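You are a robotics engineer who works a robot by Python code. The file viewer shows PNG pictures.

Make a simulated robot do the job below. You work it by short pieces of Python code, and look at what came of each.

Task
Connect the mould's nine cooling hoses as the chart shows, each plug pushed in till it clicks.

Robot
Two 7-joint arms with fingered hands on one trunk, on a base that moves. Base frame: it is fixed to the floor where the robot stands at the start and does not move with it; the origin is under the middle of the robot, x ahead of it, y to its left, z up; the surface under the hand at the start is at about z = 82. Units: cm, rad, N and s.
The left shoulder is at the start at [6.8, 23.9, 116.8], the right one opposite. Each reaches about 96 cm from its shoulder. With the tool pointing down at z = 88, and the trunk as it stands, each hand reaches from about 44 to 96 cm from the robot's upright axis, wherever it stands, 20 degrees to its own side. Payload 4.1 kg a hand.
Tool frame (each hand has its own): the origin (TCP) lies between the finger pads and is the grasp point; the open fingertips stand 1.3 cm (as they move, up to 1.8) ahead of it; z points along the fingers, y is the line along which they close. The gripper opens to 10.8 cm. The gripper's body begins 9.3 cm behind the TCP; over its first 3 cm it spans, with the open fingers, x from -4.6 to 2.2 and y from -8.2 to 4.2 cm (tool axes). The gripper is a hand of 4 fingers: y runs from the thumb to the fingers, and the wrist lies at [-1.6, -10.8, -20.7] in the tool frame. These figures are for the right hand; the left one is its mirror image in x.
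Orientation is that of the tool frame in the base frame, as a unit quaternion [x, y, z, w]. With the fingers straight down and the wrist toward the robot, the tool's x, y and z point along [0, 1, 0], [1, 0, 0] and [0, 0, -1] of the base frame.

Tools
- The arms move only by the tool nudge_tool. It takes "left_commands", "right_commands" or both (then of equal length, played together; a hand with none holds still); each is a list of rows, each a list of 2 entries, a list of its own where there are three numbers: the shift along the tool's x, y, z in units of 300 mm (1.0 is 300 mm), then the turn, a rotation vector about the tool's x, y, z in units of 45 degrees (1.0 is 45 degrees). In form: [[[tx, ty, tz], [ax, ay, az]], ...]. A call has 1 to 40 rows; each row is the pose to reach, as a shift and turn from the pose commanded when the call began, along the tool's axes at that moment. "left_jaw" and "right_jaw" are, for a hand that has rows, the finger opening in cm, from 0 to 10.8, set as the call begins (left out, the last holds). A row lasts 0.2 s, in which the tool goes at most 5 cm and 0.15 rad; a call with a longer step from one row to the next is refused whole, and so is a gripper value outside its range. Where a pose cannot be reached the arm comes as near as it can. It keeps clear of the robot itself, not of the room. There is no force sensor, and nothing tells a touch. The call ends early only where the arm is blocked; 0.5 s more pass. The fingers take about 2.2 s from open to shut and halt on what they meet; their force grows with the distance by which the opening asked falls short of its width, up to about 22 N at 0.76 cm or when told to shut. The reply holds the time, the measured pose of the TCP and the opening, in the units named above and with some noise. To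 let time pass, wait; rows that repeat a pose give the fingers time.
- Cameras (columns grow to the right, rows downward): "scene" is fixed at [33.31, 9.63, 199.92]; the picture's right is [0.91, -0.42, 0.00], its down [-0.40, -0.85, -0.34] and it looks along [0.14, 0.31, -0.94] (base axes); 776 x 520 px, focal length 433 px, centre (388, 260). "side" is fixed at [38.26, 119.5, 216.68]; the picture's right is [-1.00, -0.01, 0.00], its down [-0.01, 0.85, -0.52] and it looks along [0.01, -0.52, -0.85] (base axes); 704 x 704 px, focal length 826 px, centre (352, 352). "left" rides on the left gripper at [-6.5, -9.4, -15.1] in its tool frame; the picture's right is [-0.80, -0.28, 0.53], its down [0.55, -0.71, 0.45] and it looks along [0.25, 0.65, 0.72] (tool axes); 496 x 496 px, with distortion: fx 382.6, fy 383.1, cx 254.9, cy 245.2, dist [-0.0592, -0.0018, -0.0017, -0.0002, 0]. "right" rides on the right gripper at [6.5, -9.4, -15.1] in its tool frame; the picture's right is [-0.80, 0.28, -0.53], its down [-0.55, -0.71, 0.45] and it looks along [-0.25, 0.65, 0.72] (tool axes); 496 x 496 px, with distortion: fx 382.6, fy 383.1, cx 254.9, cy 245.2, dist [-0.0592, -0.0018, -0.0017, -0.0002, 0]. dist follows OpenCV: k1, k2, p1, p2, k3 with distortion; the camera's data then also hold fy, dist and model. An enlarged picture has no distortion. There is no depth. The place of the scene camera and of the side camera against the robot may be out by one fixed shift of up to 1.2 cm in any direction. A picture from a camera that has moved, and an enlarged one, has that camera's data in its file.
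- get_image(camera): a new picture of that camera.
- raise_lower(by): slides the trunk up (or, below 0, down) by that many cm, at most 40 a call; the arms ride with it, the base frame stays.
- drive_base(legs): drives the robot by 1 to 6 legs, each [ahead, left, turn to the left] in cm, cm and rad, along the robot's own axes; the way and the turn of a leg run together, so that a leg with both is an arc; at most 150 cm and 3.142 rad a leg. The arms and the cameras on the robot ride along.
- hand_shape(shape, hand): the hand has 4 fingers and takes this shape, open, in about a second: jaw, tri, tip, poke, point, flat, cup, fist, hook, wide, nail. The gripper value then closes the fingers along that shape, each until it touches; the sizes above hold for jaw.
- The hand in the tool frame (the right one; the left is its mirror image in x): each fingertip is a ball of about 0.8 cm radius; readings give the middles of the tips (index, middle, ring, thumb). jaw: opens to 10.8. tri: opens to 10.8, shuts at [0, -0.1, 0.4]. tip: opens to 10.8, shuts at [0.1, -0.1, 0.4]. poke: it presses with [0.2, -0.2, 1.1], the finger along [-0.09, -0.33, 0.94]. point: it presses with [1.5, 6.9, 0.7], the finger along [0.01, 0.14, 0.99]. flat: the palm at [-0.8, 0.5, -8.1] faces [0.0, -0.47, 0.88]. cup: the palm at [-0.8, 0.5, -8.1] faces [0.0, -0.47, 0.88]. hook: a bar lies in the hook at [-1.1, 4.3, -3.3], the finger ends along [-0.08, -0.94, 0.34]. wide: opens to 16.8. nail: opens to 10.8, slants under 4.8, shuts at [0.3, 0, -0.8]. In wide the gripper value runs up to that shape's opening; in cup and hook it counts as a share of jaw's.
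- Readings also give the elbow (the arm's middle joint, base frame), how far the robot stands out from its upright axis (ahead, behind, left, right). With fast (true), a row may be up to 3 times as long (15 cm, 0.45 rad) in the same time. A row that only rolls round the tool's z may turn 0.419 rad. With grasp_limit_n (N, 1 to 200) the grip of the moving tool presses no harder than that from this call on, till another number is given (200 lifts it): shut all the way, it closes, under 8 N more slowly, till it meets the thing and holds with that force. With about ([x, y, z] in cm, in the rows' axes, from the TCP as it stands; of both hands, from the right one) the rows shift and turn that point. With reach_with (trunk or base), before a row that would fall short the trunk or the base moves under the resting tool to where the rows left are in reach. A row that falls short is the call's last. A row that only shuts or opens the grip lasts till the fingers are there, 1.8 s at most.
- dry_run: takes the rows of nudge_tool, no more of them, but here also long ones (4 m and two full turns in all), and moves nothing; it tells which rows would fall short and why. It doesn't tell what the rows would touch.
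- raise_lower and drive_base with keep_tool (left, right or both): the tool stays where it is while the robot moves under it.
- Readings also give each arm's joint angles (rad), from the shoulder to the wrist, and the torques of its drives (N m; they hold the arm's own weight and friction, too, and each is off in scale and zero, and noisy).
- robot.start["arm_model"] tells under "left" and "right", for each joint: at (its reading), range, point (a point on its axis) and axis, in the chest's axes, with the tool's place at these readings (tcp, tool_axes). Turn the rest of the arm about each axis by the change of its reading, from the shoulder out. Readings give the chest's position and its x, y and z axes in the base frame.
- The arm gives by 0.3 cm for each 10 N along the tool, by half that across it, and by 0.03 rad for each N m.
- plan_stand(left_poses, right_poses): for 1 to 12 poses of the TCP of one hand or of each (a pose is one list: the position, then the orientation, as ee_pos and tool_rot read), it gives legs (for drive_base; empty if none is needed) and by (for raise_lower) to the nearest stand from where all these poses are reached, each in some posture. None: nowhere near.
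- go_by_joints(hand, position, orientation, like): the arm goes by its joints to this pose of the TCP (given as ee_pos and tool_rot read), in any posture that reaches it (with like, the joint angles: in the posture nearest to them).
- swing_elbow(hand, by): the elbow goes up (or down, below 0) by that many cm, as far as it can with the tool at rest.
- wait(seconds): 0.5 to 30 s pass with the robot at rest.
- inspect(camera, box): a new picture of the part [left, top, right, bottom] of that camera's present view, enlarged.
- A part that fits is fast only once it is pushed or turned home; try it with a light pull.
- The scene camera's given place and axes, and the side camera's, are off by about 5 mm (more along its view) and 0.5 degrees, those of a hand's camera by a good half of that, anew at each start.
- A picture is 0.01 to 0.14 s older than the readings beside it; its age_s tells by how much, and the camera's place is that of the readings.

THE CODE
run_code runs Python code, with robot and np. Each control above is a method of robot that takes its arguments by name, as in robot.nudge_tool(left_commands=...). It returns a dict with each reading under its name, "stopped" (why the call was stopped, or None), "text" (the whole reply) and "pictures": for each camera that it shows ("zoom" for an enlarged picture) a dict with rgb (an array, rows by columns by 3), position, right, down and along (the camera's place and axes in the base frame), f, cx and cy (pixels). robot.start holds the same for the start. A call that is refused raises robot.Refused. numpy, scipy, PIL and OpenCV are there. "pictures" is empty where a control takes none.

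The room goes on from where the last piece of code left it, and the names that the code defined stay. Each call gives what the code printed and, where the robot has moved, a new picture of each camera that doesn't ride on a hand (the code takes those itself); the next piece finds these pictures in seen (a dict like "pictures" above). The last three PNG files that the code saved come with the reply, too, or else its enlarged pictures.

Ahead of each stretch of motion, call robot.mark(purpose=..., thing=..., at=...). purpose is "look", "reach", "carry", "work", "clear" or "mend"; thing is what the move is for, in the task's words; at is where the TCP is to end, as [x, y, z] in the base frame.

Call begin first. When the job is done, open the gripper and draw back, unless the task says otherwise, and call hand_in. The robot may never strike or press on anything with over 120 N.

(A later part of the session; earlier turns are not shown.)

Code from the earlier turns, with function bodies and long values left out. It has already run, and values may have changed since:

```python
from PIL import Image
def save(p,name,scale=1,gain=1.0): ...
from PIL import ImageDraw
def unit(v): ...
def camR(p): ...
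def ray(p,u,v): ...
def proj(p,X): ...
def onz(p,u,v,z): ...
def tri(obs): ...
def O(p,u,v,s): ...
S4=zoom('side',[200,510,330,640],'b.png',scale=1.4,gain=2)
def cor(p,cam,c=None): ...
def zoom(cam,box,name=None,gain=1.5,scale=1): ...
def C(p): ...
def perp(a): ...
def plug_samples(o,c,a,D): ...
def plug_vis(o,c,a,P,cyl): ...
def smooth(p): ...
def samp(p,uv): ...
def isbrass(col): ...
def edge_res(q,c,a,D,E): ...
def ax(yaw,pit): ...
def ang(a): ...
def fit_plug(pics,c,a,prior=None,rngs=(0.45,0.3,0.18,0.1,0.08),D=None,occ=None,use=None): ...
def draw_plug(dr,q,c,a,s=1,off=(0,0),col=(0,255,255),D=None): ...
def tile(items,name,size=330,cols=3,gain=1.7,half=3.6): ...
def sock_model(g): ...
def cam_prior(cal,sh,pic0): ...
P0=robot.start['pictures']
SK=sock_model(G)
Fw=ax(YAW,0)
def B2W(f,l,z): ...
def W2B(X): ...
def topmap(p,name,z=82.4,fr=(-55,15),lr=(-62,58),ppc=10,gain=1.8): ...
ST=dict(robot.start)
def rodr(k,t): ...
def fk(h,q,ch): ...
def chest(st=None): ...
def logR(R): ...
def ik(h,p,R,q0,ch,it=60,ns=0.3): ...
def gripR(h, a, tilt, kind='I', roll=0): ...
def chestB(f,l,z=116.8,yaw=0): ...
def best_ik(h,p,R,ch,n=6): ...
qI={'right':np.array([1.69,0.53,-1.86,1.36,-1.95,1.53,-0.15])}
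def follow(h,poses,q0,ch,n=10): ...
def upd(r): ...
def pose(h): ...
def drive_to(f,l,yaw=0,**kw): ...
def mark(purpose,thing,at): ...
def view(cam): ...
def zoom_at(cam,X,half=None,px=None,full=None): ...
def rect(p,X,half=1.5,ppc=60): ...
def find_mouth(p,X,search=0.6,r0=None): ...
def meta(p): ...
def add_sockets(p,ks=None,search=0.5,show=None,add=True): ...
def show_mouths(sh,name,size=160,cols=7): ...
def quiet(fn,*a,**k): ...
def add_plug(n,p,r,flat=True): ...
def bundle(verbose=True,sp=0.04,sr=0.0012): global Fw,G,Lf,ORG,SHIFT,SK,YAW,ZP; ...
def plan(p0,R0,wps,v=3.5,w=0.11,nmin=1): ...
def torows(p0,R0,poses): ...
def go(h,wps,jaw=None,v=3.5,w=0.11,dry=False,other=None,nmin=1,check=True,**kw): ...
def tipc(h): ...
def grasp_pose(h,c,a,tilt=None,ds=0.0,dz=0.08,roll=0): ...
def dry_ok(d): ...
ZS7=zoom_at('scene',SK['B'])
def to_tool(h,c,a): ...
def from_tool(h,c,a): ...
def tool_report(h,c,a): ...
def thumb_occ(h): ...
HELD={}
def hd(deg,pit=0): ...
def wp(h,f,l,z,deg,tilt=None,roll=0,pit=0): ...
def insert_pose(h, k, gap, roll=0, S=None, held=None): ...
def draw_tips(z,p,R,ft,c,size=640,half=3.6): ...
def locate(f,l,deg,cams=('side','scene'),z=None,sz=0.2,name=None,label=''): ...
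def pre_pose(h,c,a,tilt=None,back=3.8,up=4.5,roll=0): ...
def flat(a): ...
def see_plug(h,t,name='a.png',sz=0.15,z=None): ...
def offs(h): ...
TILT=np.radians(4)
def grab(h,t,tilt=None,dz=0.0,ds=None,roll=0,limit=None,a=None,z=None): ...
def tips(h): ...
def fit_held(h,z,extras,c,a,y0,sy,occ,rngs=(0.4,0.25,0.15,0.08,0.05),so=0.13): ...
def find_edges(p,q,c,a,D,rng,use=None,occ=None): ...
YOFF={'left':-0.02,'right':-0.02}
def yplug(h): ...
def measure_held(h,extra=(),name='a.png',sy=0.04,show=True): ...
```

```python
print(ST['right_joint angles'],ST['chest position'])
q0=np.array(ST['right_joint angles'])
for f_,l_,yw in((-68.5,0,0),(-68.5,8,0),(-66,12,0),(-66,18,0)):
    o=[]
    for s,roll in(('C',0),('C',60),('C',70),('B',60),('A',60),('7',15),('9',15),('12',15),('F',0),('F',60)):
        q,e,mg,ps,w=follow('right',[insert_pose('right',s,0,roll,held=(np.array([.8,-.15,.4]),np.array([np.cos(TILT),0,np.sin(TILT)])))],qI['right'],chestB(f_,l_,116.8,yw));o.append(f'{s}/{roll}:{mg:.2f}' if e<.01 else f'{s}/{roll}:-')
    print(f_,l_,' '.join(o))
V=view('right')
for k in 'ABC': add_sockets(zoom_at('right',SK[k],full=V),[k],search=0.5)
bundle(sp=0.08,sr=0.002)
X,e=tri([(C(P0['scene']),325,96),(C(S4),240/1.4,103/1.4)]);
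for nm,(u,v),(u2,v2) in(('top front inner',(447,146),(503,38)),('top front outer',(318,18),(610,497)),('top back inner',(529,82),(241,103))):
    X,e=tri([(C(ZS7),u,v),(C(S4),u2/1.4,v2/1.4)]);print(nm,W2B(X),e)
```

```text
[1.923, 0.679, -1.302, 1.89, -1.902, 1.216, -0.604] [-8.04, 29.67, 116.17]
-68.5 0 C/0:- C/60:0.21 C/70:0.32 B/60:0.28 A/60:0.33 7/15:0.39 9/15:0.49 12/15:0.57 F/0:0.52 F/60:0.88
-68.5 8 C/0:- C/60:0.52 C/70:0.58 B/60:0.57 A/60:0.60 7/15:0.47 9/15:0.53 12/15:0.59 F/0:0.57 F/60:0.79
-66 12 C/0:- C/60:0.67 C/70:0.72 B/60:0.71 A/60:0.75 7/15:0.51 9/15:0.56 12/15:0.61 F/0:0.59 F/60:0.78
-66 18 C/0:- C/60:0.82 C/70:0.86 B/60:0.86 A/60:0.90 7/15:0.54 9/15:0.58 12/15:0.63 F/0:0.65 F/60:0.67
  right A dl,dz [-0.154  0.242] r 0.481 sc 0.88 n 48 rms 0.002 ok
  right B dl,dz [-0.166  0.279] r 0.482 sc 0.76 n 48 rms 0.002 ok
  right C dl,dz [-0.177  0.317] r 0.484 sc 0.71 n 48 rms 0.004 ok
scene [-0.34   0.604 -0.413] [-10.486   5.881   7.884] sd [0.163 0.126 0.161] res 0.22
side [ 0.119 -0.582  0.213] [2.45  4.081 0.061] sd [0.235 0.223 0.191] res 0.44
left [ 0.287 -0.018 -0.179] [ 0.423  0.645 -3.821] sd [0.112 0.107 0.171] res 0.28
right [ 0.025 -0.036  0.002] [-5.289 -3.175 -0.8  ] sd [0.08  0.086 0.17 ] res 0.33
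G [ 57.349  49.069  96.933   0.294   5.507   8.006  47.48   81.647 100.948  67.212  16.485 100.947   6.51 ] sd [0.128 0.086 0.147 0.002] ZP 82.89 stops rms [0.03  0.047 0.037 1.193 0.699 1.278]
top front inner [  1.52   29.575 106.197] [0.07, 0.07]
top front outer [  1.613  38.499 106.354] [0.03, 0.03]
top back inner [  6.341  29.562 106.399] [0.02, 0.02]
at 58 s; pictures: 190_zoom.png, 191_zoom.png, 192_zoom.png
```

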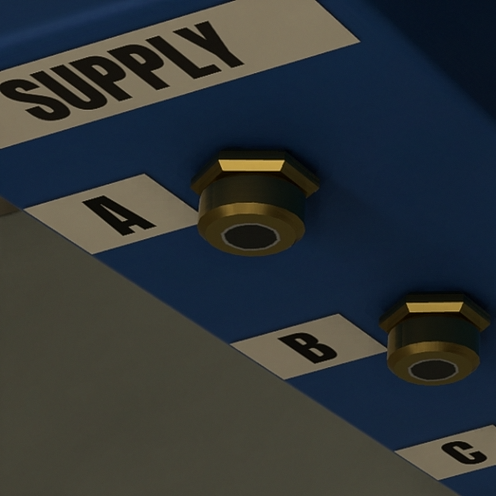

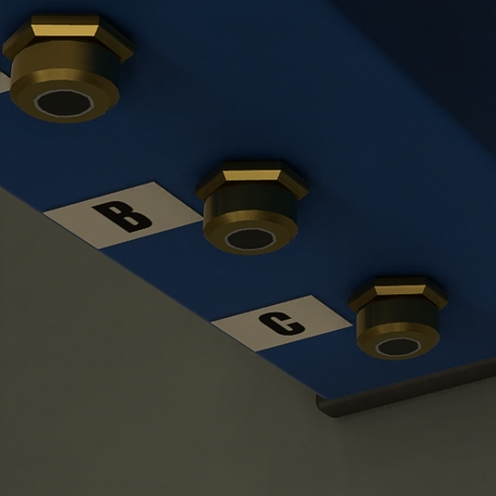

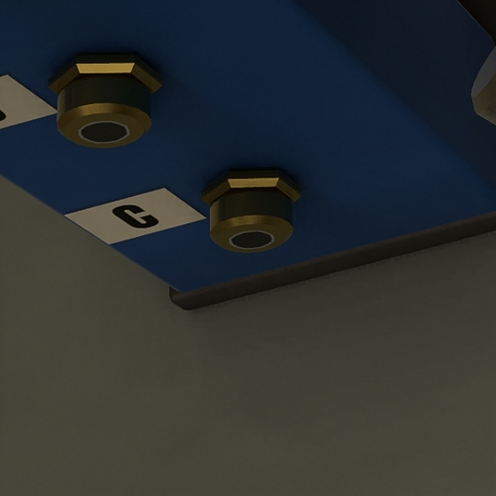

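```python
def arm_caps(h,q,ch):
    P,R,ps,As=fk(h,q,ch);sx=np.array([1,1,1]) if h=='right' else np.array([-1,1,1])
    # wrist centre: nearest point of the j5 and j6 axes
    A=np.zeros((3,3));b=np.zeros(3)
    for i in(4,5,6): M=np.eye(3)-np.outer(As[i],As[i]);A+=M;b+=M@ps[i]
    Wc=np.linalg.solve(A,b);return P,R,ps,As,Wc
h='right';P,R,ps,As,Wc=arm_caps(h,np.array(ST[h+'_joint angles']),chest())
print(P,pose(h)[0],'wrist in tool',R.T@(Wc-P),'j6pt',R.T@(ps[5]-P),'d',(ps[5]-Wc)@As[5],(ps[4]-Wc)@As[4],(ps[6]-Wc)@As[6],As[5])
for cam,nm in(('side','a.png'),('scene','b.png')):
    z=zoom_at(cam,Wc,half=26);q=C(z);im=Image.fromarray(np.clip(z['rgb']*1.8,0,255).astype(np.uint8)).resize((int(z['rgb'].shape[1]*1.4),int(z['rgb'].shape[0]*1.4)),Image.LANCZOS);dr=ImageDraw.Draw(im)
    for i,col in((4,(255,0,0)),(5,(0,255,0)),(6,(0,128,255))):
        for s_ in range(-24 if i==4 else -12,25 if i==4 else 13,2):
            u,v=proj(q,Wc+As[i]*s_)*1.4;dr.ellipse([u-2,v-2,u+2,v+2],fill=col)
            if s_%4==0: dr.text((u+4,v),str(s_),fill=col)
    e1,e2=perp(As[5])
    for s_ in(-8,8):
        for th in np.linspace(0,6.28,40): u,v=proj(q,Wc+As[5]*s_+5*(e1*np.cos(th)+e2*np.sin(th)))*1.4;dr.point([u,v],fill=(0,255,0));dr.point([u+1,v],fill=(0,255,0))
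    u,v=proj(q,P+R@np.array([6.5,-9.4,-15.1]))*1.4;dr.ellipse([u-3,v-3,u+3,v+3],fill=(255,255,0))
    im.save(nm)
```

```text
[ 38.181  58.448 114.954] [ 38.54  58.94 114.94] wrist in tool [  1.054  -9.341 -21.811] j6pt [ -1.623 -10.817 -20.7  ] d 3.2528637694709306 -22.442454735083896 5.500160518370845 [-0.669 -0.265 -0.694]
at 58 s; pictures: a.png, b.png
```

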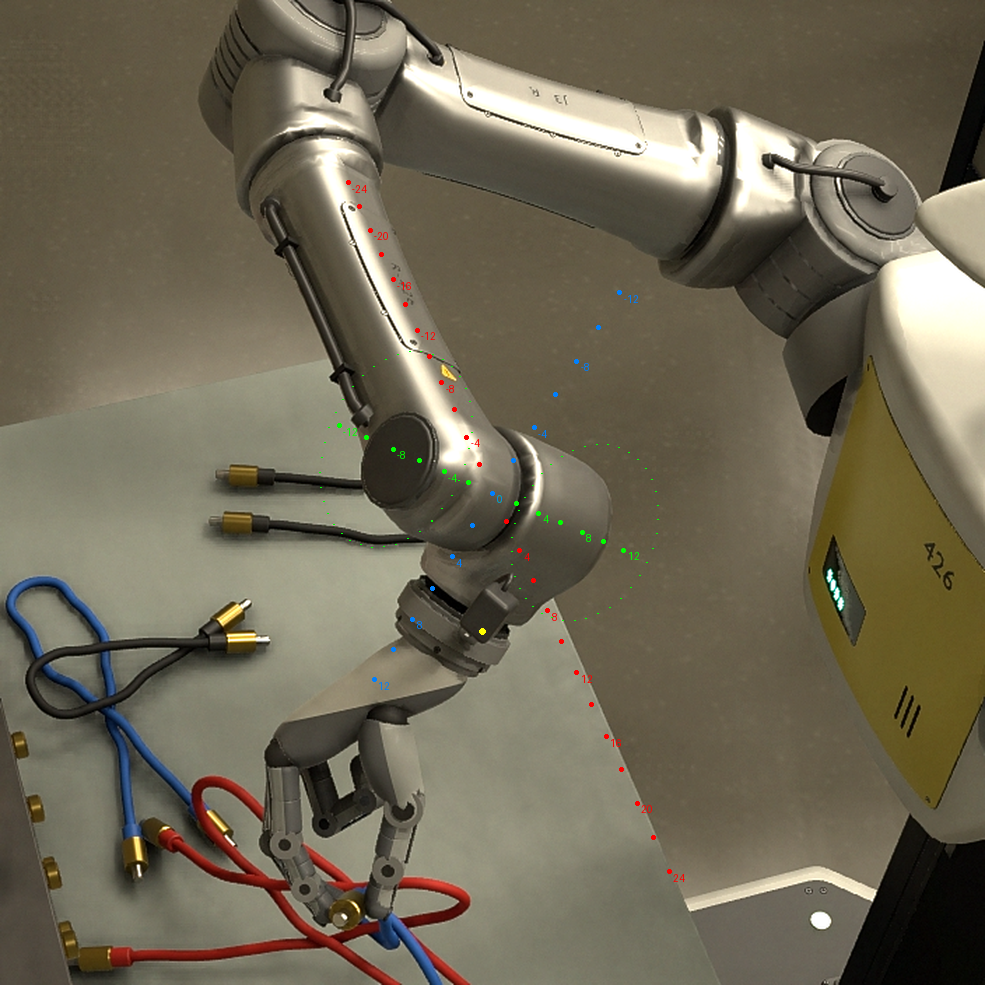

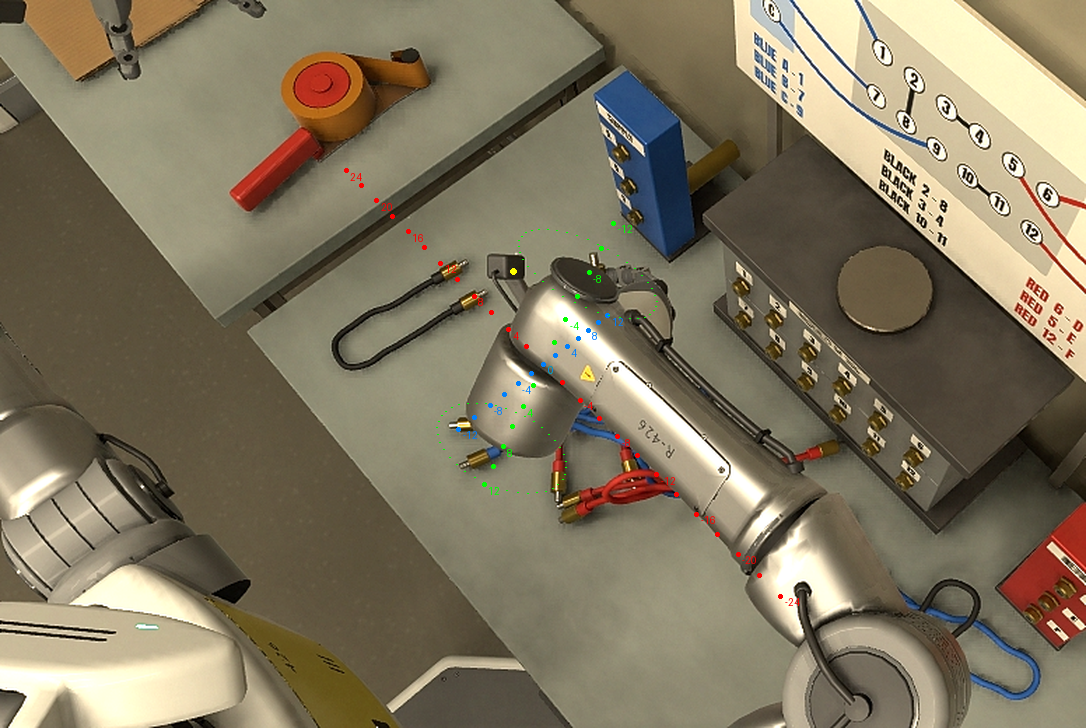

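```python
BOX={'mould':([1.5,-18.2,82],[17,18.2,102]),'plate':([1.0,-20.3,102],[17,20.3,104.1]),'foot':([1.0,-20.3,82],[17,20.3,84]),'ring':([4,-5.2,104],[14.5,5.2,105.5]),
     'supply':([1.5,29.5,82],[6.5,38.6,106.5]),'return':([1.5,-38.6,82],[6.5,-29.5,106.5]),'chart':([15,-31,106],[17,31,139]),'bench':([-44.5,-58,78],[20,58,82])}
def box_sd(P,lo,hi):
    d=np.maximum(np.array(lo)-P,P-np.array(hi));return np.linalg.norm(np.maximum(d,0),axis=1)+np.minimum(d.max(1),0)
def cylpts(c,a,s0,s1,r):
    e1,e2=perp(a);th=np.linspace(0,2*np.pi,20,endpoint=False)
    return np.array([c+a*s+r*(e1*np.cos(t)+e2*np.sin(t)) for s in np.linspace(s0,s1,6) for t in th])
def parts(h,q,ch,PR=None):
    P,R,ps,As=fk(h,q,ch);sx=np.array([1 if h=='right' else -1,1,1])
    if PR is not None: ps=ps+(PR[0]-P);P,R=PR
    T=lambda L:P+(np.array(L,float)*sx)@R.T;seg=lambda a,b,n=8:a+(b-a)*np.linspace(0,1,n)[:,None]
    return {'wrist':(np.r_[cylpts(ps[5],As[5],-10.8,-3,3.9),cylpts(ps[5],As[5],-3,4.8,4.4)],0),'fore':(seg(ps[5]-7*As[5],ps[4]),np.linspace(4.2,5.8,8)),'elbow':(seg(ps[4],ps[3],3),7.0),
            'j7':(cylpts(ps[5],R@np.array([0,.606,.796]),2,10,3.7),0),'cam':(T([[6.8,-10.1,-15.9]]),2.0),
            'hand':(T([[1.3,y,z] for y,z in((3,-7),(3,-10),(0,-9),(-2,-11),(-4,-13),(2.5,-3))]+[[0.2,-4,-7],[-3.8,2,-8],[-3.8,-2,-11],[-1,4,-4]]),1.25)}
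def clearance(h,q,ch,PR=None,sock=True):
    o={}
    for k,(P,r) in parts(h,q,ch,PR).items():
        B=W2B(P);ds={n:(box_sd(B,*b)-r).min() for n,b in BOX.items()}
        if sock:
            for s,X in SK.items():
                x=W2B(X);ds['s'+s]=(box_sd(B,[0,x[1]-1.1,x[2]-1.1],[1.5,x[1]+1.1,x[2]+1.1])-r).min()
        n=min(ds,key=ds.get);o[k]=(n,round(float(ds[n]),1))
    return o
H0=(np.array([.8,-.15,.4]),np.array([np.cos(.04),0,np.sin(.04)]))
for l_ in(8,14):
  for s,roll in(('C',60),('C',70),('B',60),('A',60),('7',15),('7',35),('9',15),('12',15),('12',35),('F',0),('F',60),('E',60),('1',15),('5',15)):
    ch=chestB(-68,l_,116.2);q,e,mg,ps,w=follow('right',[insert_pose('right',s,-1.2,roll,held=H0)],qI['right'],ch)
    print(l_,s,roll,'%.2f'%mg if e<.01 else '-',' '.join(f'{k}:{v[0]} {v[1]}' for k,v in clearance('right',q,ch).items()))
```

```text
8 C 60 0.50 wrist:plate -0.9 fore:plate -2.3 elbow:plate 8.6 j7:plate 2.2 cam:plate 2.5 hand:supply 1.0
8 C 70 0.56 wrist:mould -3.0 fore:plate -3.6 elbow:plate 7.8 j7:plate 1.6 cam:plate -0.4 hand:supply 1.0
8 B 60 0.55 wrist:plate 3.8 fore:plate 4.3 elbow:plate 10.8 j7:plate 3.4 cam:supply 4.8 hand:supply 1.0
8 A 60 0.59 wrist:chart 8.6 fore:chart 9.8 elbow:plate 14.2 j7:supply 6.8 cam:chart 8.8 hand:supply 1.0
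8 7 15 0.45 wrist:plate 4.8 fore:plate 5.4 elbow:plate 14.2 j7:plate 1.4 cam:plate 1.4 hand:s2 -0.2
8 7 35 0.68 wrist:ring 3.3 fore:ring 3.5 elbow:plate 12.3 j7:plate 1.4 cam:plate 2.1 hand:s8 -0.4
8 9 15 0.51 wrist:plate 4.7 fore:ring 4.4 elbow:plate 15.0 j7:plate 1.4 cam:plate 1.4 hand:s4 -0.2
8 12 15 0.57 wrist:plate 4.9 fore:plate 5.6 elbow:return 16.1 j7:plate 1.4 cam:plate 1.4 hand:s6 0.6
8 12 35 0.74 wrist:return 3.9 fore:plate 4.7 elbow:return 16.3 j7:plate 1.4 cam:plate 2.1 hand:s6 0.8
8 F 0 0.55 wrist:return 2.5 fore:return 2.2 elbow:return 18.4 j7:return 1.9 cam:plate 1.8 hand:sD 0.2
8 F 60 0.73 wrist:return 3.8 fore:return 12.1 elbow:bench 23.3 j7:return 3.6 cam:return 2.8 hand:return 1.0
8 E 60 0.66 wrist:return 7.2 fore:return 12.8 elbow:return 26.0 j7:return 3.6 cam:return 4.8 hand:return 1.0
8 1 15 0.38 wrist:chart 8.6 fore:chart 9.8 elbow:plate 19.8 j7:plate 6.2 cam:chart 8.8 hand:plate 0.7
8 5 15 0.48 wrist:chart 8.9 fore:chart 10.1 elbow:return 21.3 j7:plate 6.2 cam:ring 8.0 hand:plate 0.7
14 C 60 0.67 wrist:plate -0.9 fore:plate -2.3 elbow:plate 7.9 j7:plate 2.2 cam:plate 2.5 hand:supply 1.0
14 C 70 0.72 wrist:mould -3.0 fore:plate -3.7 elbow:plate 7.4 j7:plate 1.6 cam:plate -0.4 hand:supply 1.0
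14 B 60 0.72 wrist:plate 3.9 fore:plate 4.3 elbow:plate 10.4 j7:plate 3.4 cam:supply 4.8 hand:supply 1.0
14 A 60 0.75 wrist:chart 8.5 fore:chart 9.7 elbow:plate 14.1 j7:supply 6.8 cam:chart 8.8 hand:supply 1.0
14 7 15 0.49 wrist:plate 4.7 fore:plate 5.4 elbow:plate 14.6 j7:plate 1.4 cam:plate 1.4 hand:s2 -0.2
14 7 35 0.70 wrist:ring 3.3 fore:ring 3.5 elbow:plate 12.9 j7:plate 1.4 cam:plate 2.1 hand:s8 -0.4
14 9 15 0.54 wrist:plate 4.8 fore:ring 4.5 elbow:plate 15.7 j7:plate 1.4 cam:plate 1.4 hand:s4 -0.2
14 12 15 0.59 wrist:plate 5.0 fore:plate 5.8 elbow:return 17.4 j7:plate 1.4 cam:plate 1.4 hand:s6 0.6
14 12 35 0.75 wrist:return 3.7 fore:return 4.9 elbow:return 18.0 j7:plate 1.4 cam:plate 2.1 hand:s6 0.8
14 F 0 0.60 wrist:return 2.9 fore:return 2.6 elbow:return 19.7 j7:return 1.9 cam:plate 1.8 hand:sD 0.2
14 F 60 0.64 wrist:return 4.0 fore:return 12.4 elbow:bench 22.9 j7:return 3.6 cam:return 2.8 hand:return 1.0
14 E 60 0.56 wrist:return 6.9 fore:return 13.1 elbow:return 24.9 j7:return 3.6 cam:return 4.8 hand:return 1.0
14 1 15 0.42 wrist:chart 8.5 fore:chart 9.7 elbow:plate 20.4 j7:plate 6.2 cam:chart 8.8 hand:plate 0.7
14 5 15 0.49 wrist:chart 9.2 fore:chart 10.5 elbow:return 22.4 j7:plate 6.2 cam:ring 8.0 hand:plate 0.7
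at 58 s; pictures: none, as the robot has not moved
```

```python
for f_,l_,yw in((-68,14,0),(-68,22,0),(-66,28,0),(-68,34,0),(-66,20,0.3),(-64,26,0.25)):
  for roll in(-5,0,5,45,50,55):
    ch=chestB(f_,l_,116.2,yw);q,e,mg,ps,w=follow('right',[insert_pose('right','C',-1.2,roll,held=H0)],qI['right'],ch)
    if e<.01: print(f_,l_,yw,roll,'%.2f'%mg,' '.join(f'{k}:{v[0]} {v[1]}' for k,v in clearance('right',q,ch).items()),'elbow',W2B(ps[3]).round())
```

```text
-68 14 0 45 0.55 wrist:plate 1.6 fore:plate 1.9 elbow:plate 10.2 j7:supply 2.1 cam:supply -1.8 hand:supply 1.0 elbow [-22.  -1. 116.]
-68 14 0 50 0.60 wrist:plate 0.4 fore:plate 0.5 elbow:plate 9.4 j7:supply 2.5 cam:supply -0.3 hand:supply 1.0 elbow [-21.  -3. 115.]
-68 14 0 55 0.64 wrist:plate -1.0 fore:plate -0.8 elbow:plate 8.6 j7:plate 2.9 cam:supply 1.3 hand:supply 1.0 elbow [-21.  -5. 114.]
-68 22 0 5 0.21 wrist:supply 2.4 fore:supply 2.2 elbow:supply 14.6 j7:sA 1.3 cam:supply 1.9 hand:sA -0.1 elbow [-27.  19. 116.]
-68 22 0 45 0.77 wrist:plate 1.7 fore:plate 2.0 elbow:plate 10.0 j7:supply 2.1 cam:supply -1.8 hand:supply 1.0 elbow [-21.  -1. 117.]
-68 22 0 50 0.81 wrist:plate 0.4 fore:plate 0.5 elbow:plate 9.3 j7:supply 2.5 cam:supply -0.3 hand:supply 1.0 elbow [-21.  -3. 116.]
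-68 22 0 55 0.84 wrist:plate -1.0 fore:plate -0.8 elbow:plate 8.7 j7:plate 2.9 cam:supply 1.3 hand:supply 1.0 elbow [-21.  -5. 114.]
-66 28 0 -5 0.21 wrist:supply 2.6 fore:supply 2.2 elbow:supply 12.0 j7:supply 2.1 cam:supply 4.8 hand:sB 0.4 elbow [-23.  21. 119.]
-66 28 0 0 0.28 wrist:supply 2.0 fore:supply 1.7 elbow:supply 12.4 j7:supply 1.9 cam:supply 3.4 hand:sA 0.2 elbow [-22.  19. 121.]
-66 28 0 5 0.34 wrist:supply 1.7 fore:supply 1.5 elbow:supply 12.9 j7:sA 1.3 cam:supply 1.9 hand:sA -0.1 elbow [-21.  16. 121.]
-66 28 0 45 0.82 wrist:plate 1.8 fore:plate 2.2 elbow:plate 9.6 j7:supply 2.1 cam:supply -1.8 hand:supply 1.0 elbow [-19.  -2. 118.]
-66 28 0 50 0.88 wrist:plate 0.5 fore:plate 0.6 elbow:plate 9.0 j7:supply 2.5 cam:supply -0.3 hand:supply 1.0 elbow [-20.  -4. 117.]
-66 28 0 55 0.94 wrist:plate -1.0 fore:plate -0.8 elbow:plate 8.4 j7:plate 2.9 cam:supply 1.3 hand:supply 1.0 elbow [-20.  -6. 115.]
-68 34 0 -5 0.26 wrist:supply 2.6 fore:supply 2.3 elbow:supply 12.6 j7:supply 2.1 cam:supply 4.8 hand:sB 0.4 elbow [-23.  22. 121.]
-68 34 0 0 0.32 wrist:supply 2.0 fore:supply 1.7 elbow:supply 13.0 j7:supply 1.9 cam:supply 3.4 hand:sA 0.2 elbow [-22.  20. 122.]
-68 34 0 5 0.38 wrist:supply 1.8 fore:supply 1.5 elbow:supply 13.6 j7:sA 1.3 cam:supply 1.9 hand:sA -0.1 elbow [-22.  17. 122.]
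-68 34 0 45 0.82 wrist:plate 1.6 fore:plate 1.9 elbow:plate 11.3 j7:supply 2.1 cam:supply -1.8 hand:supply 1.0 elbow [-22.  -0. 118.]
-68 34 0 50 0.87 wrist:plate 0.2 fore:plate 0.4 elbow:plate 10.9 j7:supply 2.5 cam:supply -0.3 hand:supply 1.0 elbow [-23.  -2. 117.]
-68 34 0 55 0.92 wrist:plate -0.9 fore:plate -0.9 elbow:plate 10.5 j7:plate 2.9 cam:supply 1.3 hand:supply 1.0 elbow [-23.  -3. 115.]
-66 20 0.3 -5 0.20 wrist:supply 2.7 fore:supply 1.6 elbow:supply 9.7 j7:supply 2.1 cam:supply 4.8 hand:sB 0.4 elbow [-17.  19. 121.]
-66 20 0.3 0 0.27 wrist:supply 1.9 fore:supply 1.5 elbow:supply 10.3 j7:supply 1.9 cam:supply 3.4 hand:sA 0.2 elbow [-16.  16. 122.]
-66 20 0.3 5 0.34 wrist:supply 1.4 fore:supply 1.1 elbow:supply 11.1 j7:sA 1.3 cam:supply 1.9 hand:sA -0.1 elbow [-15.  14. 123.]
-66 20 0.3 45 0.86 wrist:supply 2.1 fore:supply 2.2 elbow:plate 7.1 j7:supply 2.1 cam:supply -1.8 hand:supply 1.0 elbow [-12.  -4. 119.]
-66 20 0.3 50 0.93 wrist:plate 1.2 fore:plate 1.3 elbow:plate 6.2 j7:supply 2.5 cam:supply -0.3 hand:supply 1.0 elbow [-13.  -6. 118.]
-66 20 0.3 55 1.00 wrist:plate -0.3 fore:plate -0.3 elbow:plate 5.3 j7:plate 2.9 cam:supply 1.3 hand:supply 1.0 elbow [-13.  -8. 117.]
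-64 26 0.25 -5 0.27 wrist:supply 2.8 fore:supply 1.7 elbow:supply 9.7 j7:supply 2.1 cam:supply 4.8 hand:sB 0.4 elbow [-14.  19. 124.]
-64 26 0.25 0 0.34 wrist:supply 2.0 fore:supply 1.5 elbow:supply 10.3 j7:supply 1.9 cam:supply 3.4 hand:sA 0.2 elbow [-13.  17. 124.]
-64 26 0.25 5 0.39 wrist:supply 1.4 fore:supply 1.1 elbow:supply 11.0 j7:sA 1.3 cam:supply 1.9 hand:sA -0.1 elbow [-13.  14. 125.]
-64 26 0.25 45 0.88 wrist:supply 2.1 fore:supply 2.2 elbow:plate 7.4 j7:supply 2.1 cam:supply -1.8 hand:supply 1.0 elbow [-12.  -4. 120.]
-64 26 0.25 50 0.93 wrist:plate 1.1 fore:plate 1.2 elbow:plate 6.6 j7:supply 2.5 cam:supply -0.3 hand:supply 1.0 elbow [-13.  -6. 119.]
-64 26 0.25 55 0.91 wrist:plate -0.4 fore:plate -0.3 elbow:plate 5.8 j7:plate 2.9 cam:supply 1.3 hand:supply 1.0 elbow [-13.  -8. 117.]
at 58 s; pictures: none, as the robot has not moved
```

```python
za=zoom('side',[470,587,587,704],'a.png',gain=3,scale=1.3)
zb_=zoom('scene',[130,110,310,230],'b.png',gain=3,scale=1.4)
zc_=zoom('side',[470,330,704,564],'c.png',gain=2.5,scale=1.3)
```

```text
at 58 s; pictures: a.png, b.png, c.png
```

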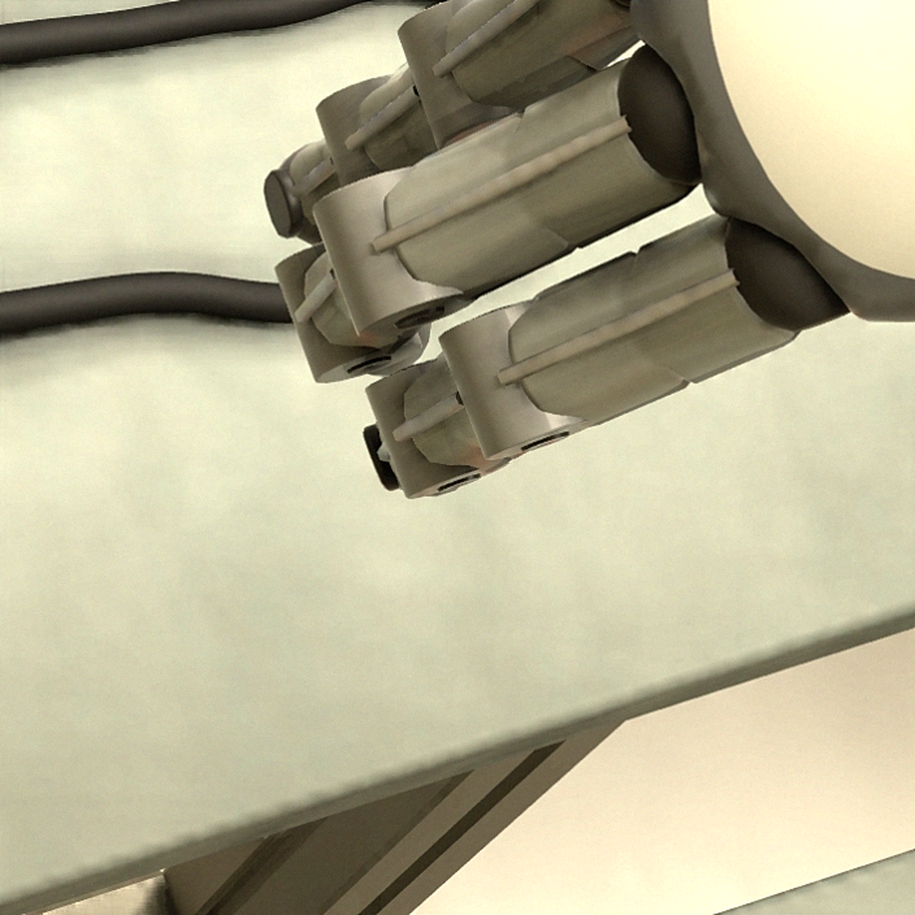

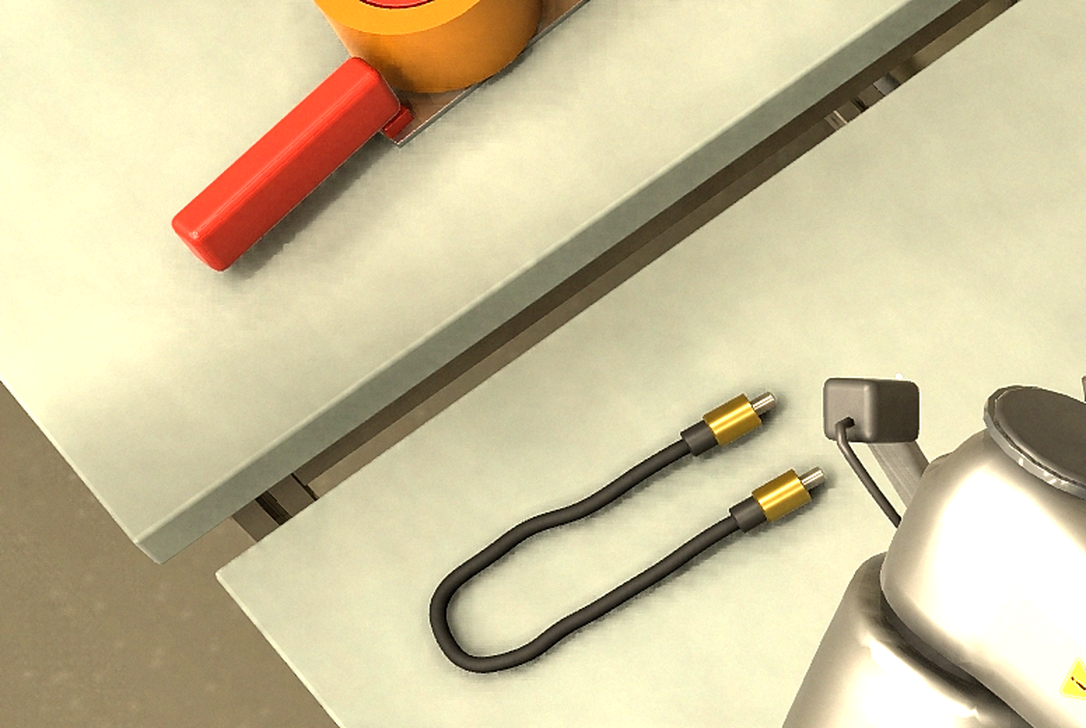

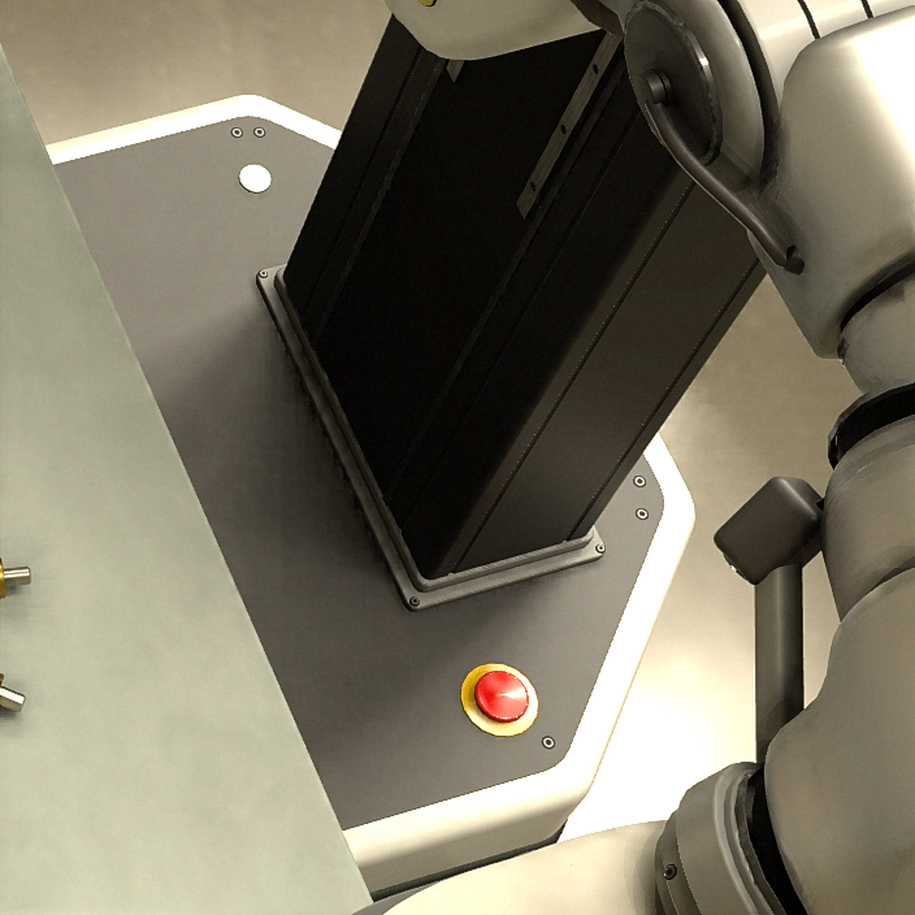

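```python
o,d=ray(C(za),625/1.3,718/1.3);ob,db=W2B(o),W2B(o+d)-W2B(o);print('leg edge',[ob+db*(l-ob[1])/db[1] for l in(52,55)])
mark('carry','blue hose to socket C',pose('right')[0])
r=drive_to(-67.5,28,keep_tool='right');print(W2B(pose('right')[0]),ST['right_joint angles'],ST['right_gripper_width'])
HELD['right']=(np.array([0.8,-0.15,0.4]),unit([1,0,0.03]))
pp=insert_pose('right','C',4.0,0)
mark('carry','blue hose to socket C',pp[0])
r=go('right',[wp('right',-15,20,100,50,roll=12,pit=20),wp('right',-12.5,30,92,20,roll=3,pit=5),pp],v=3)
print(ST['right_joint angles'],clearance('right',np.array(ST['right_joint angles']),chest(),pose('right')))
V=view('right');save(V,'a.png',2,1.6)
t=measure_held('right',extra=['side'],name='b.png')
topmap(zoom('side',[150,130,620,700]),'c.png');
```

```text
leg edge [array([-50.66 ,  52.   ,  22.416]), array([-42.931,  55.   ,  51.017])]
base [-67.962  27.613   0.   ] 0.0018324104875861447
[-15.121  14.269 115.09 ] [1.66, 1.499, -1.251, 2.189, -1.656, 0.956, -1.152] 0.99
right n=17 at [-7.046 33.921 88.15 ] err [ 0.114  0.031 -0.154] rot [-0.005  0.001  0.003] w 0.98
[1.688, 0.119, -1.67, 0.925, -1.593, 1.84, -0.485] {'wrist': ('supply', 2.3), 'fore': ('supply', 3.2), 'elbow': ('supply', 12.7), 'j7': ('sA', 6.2), 'cam': ('supply', 3.9), 'hand': ('sA', 4.9)}
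  held: inl 30 / 59 [5] off [ 0.034 -0.04   0.013] sd [0.007 0.036 0.052 0.01  0.016] y0 -0.12 w 0.98
  in tool: c [0.873 0.002 0.03 ] tilt -11.1 yaw -8.7 | bench [-6.173 33.922 88.145] hd 9.1 pitch 12.5
  offset from the tips: along 0.92 y 0.04 outward -0.14
at 69 s; pictures: scene, side, a.png, b.png, c.png
```

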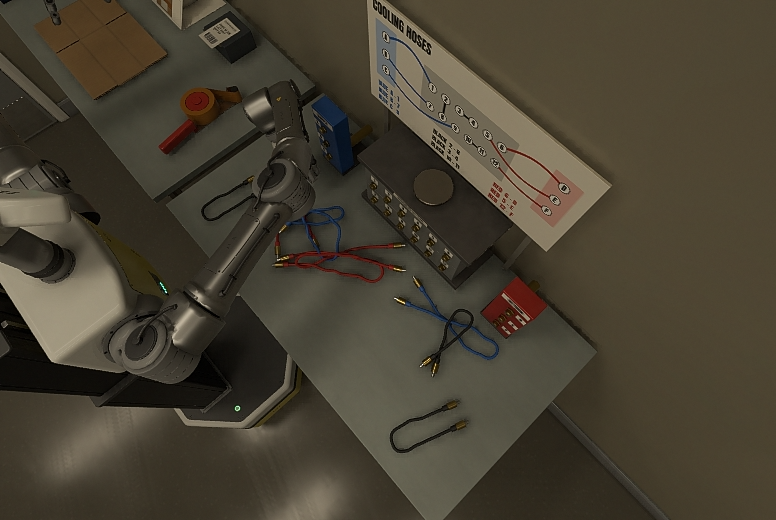

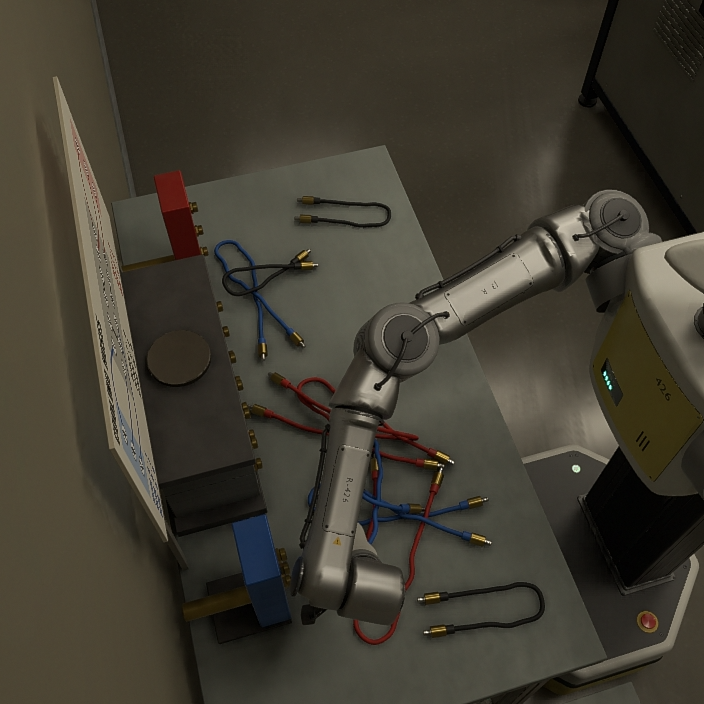

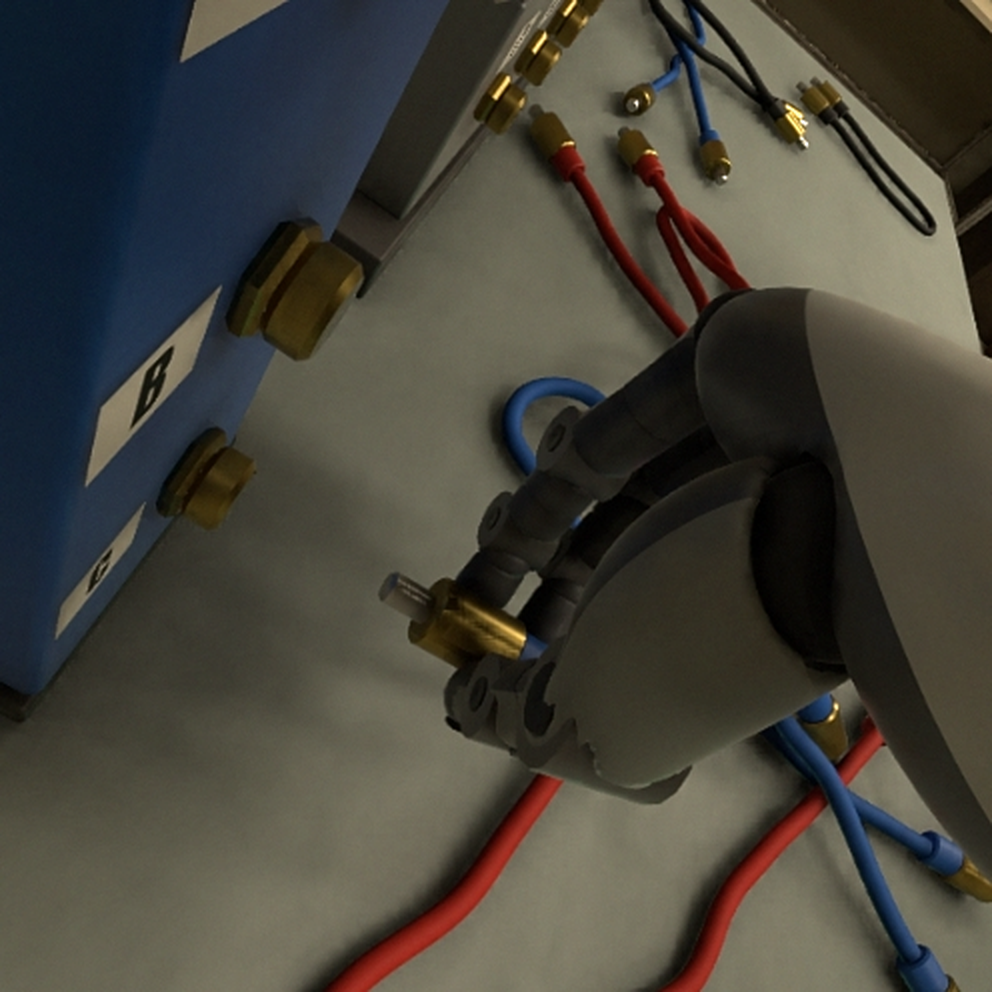

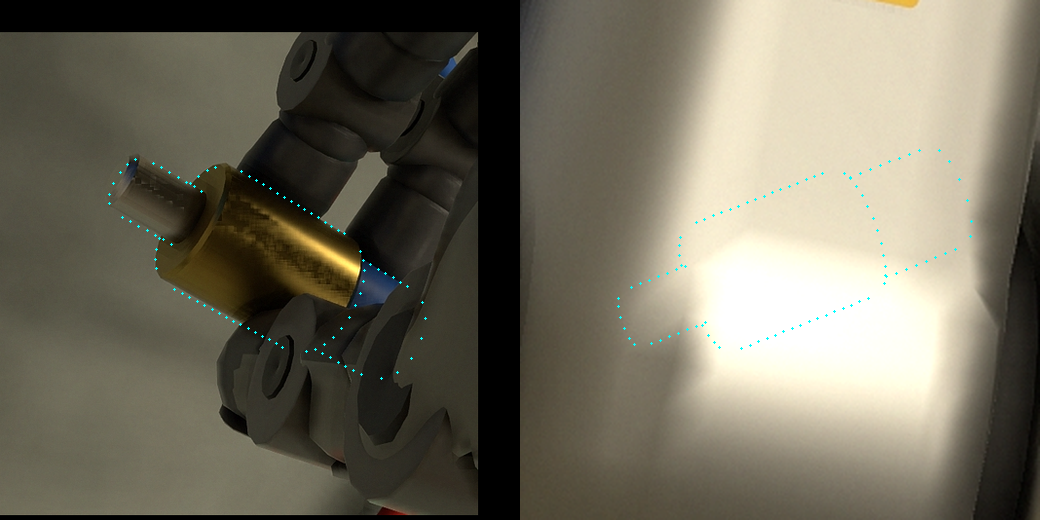

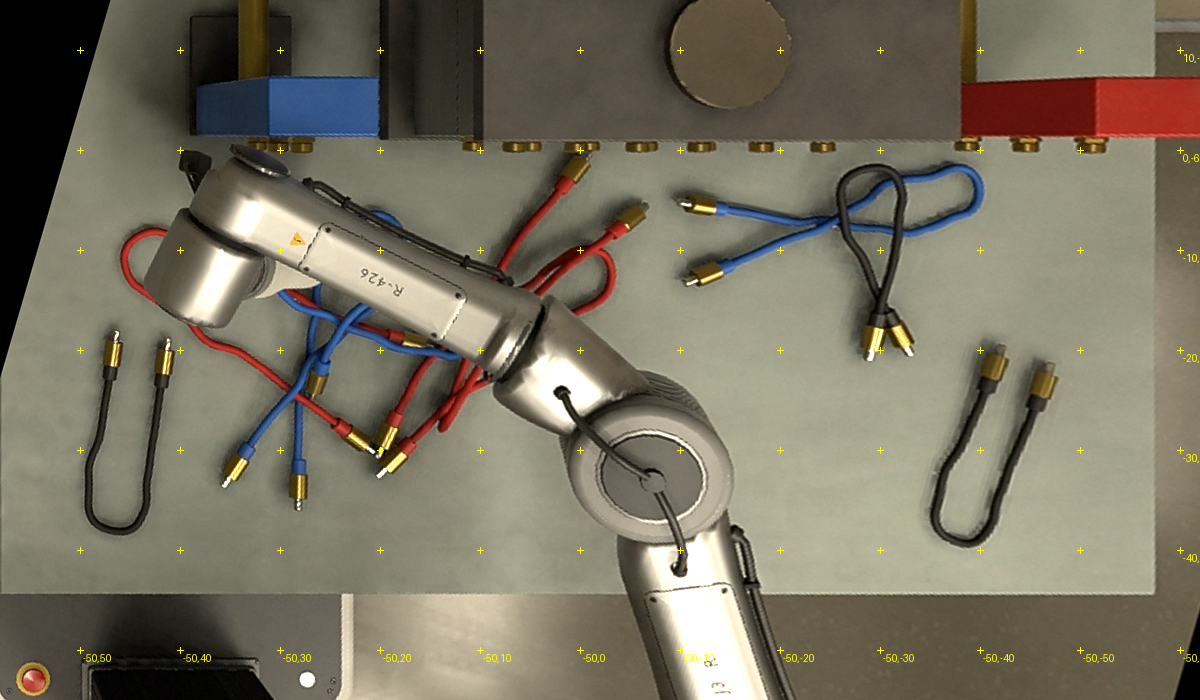

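```python
z=t['pics'][0];save(z,'a.png',2.2,3.0)
zc=zoom_at('right',SK['C']+Fw*0.5,full=V);save(zc,'b.png',2,3.0)
zs=zoom_at('scene',B2W(-3,38,100),half=17);q=C(zs);im=Image.fromarray(np.clip(zs['rgb']*2.0,0,255).astype(np.uint8)).resize((1164,780),Image.LANCZOS);dr=ImageDraw.Draw(im)
for u,v in proj(q,parts('right',np.array(ST['right_joint angles']),chest(),pose('right'))['wrist'][0][:40])*1.5: dr.ellipse([u-1.5,v-1.5,u+1.5,v+1.5],fill=(0,255,0))
im.save('c.png');print(W2B(parts('right',np.array(ST['right_joint angles']),chest(),pose('right'))['wrist'][0][:20]).round(1)[::3],ST['right_fingertips'])
```

```text
[[  1.7  44.4 112.1]
 [  1.9  42.5 109.1]
 [  0.7  39.2 108.6]
 [ -1.   37.2 111. ]
 [ -1.7  38.1 114.3]
 [ -1.   41.2 115.8]
 [  0.7  44.  114.3]] [[0.89, 1.33, 0.38], [-1.02, 1.25, 0.37], [-2.71, -0.53, -7.11], [0.03, -1.36, 0.33]]
at 69 s; pictures: a.png, b.png, c.png
```

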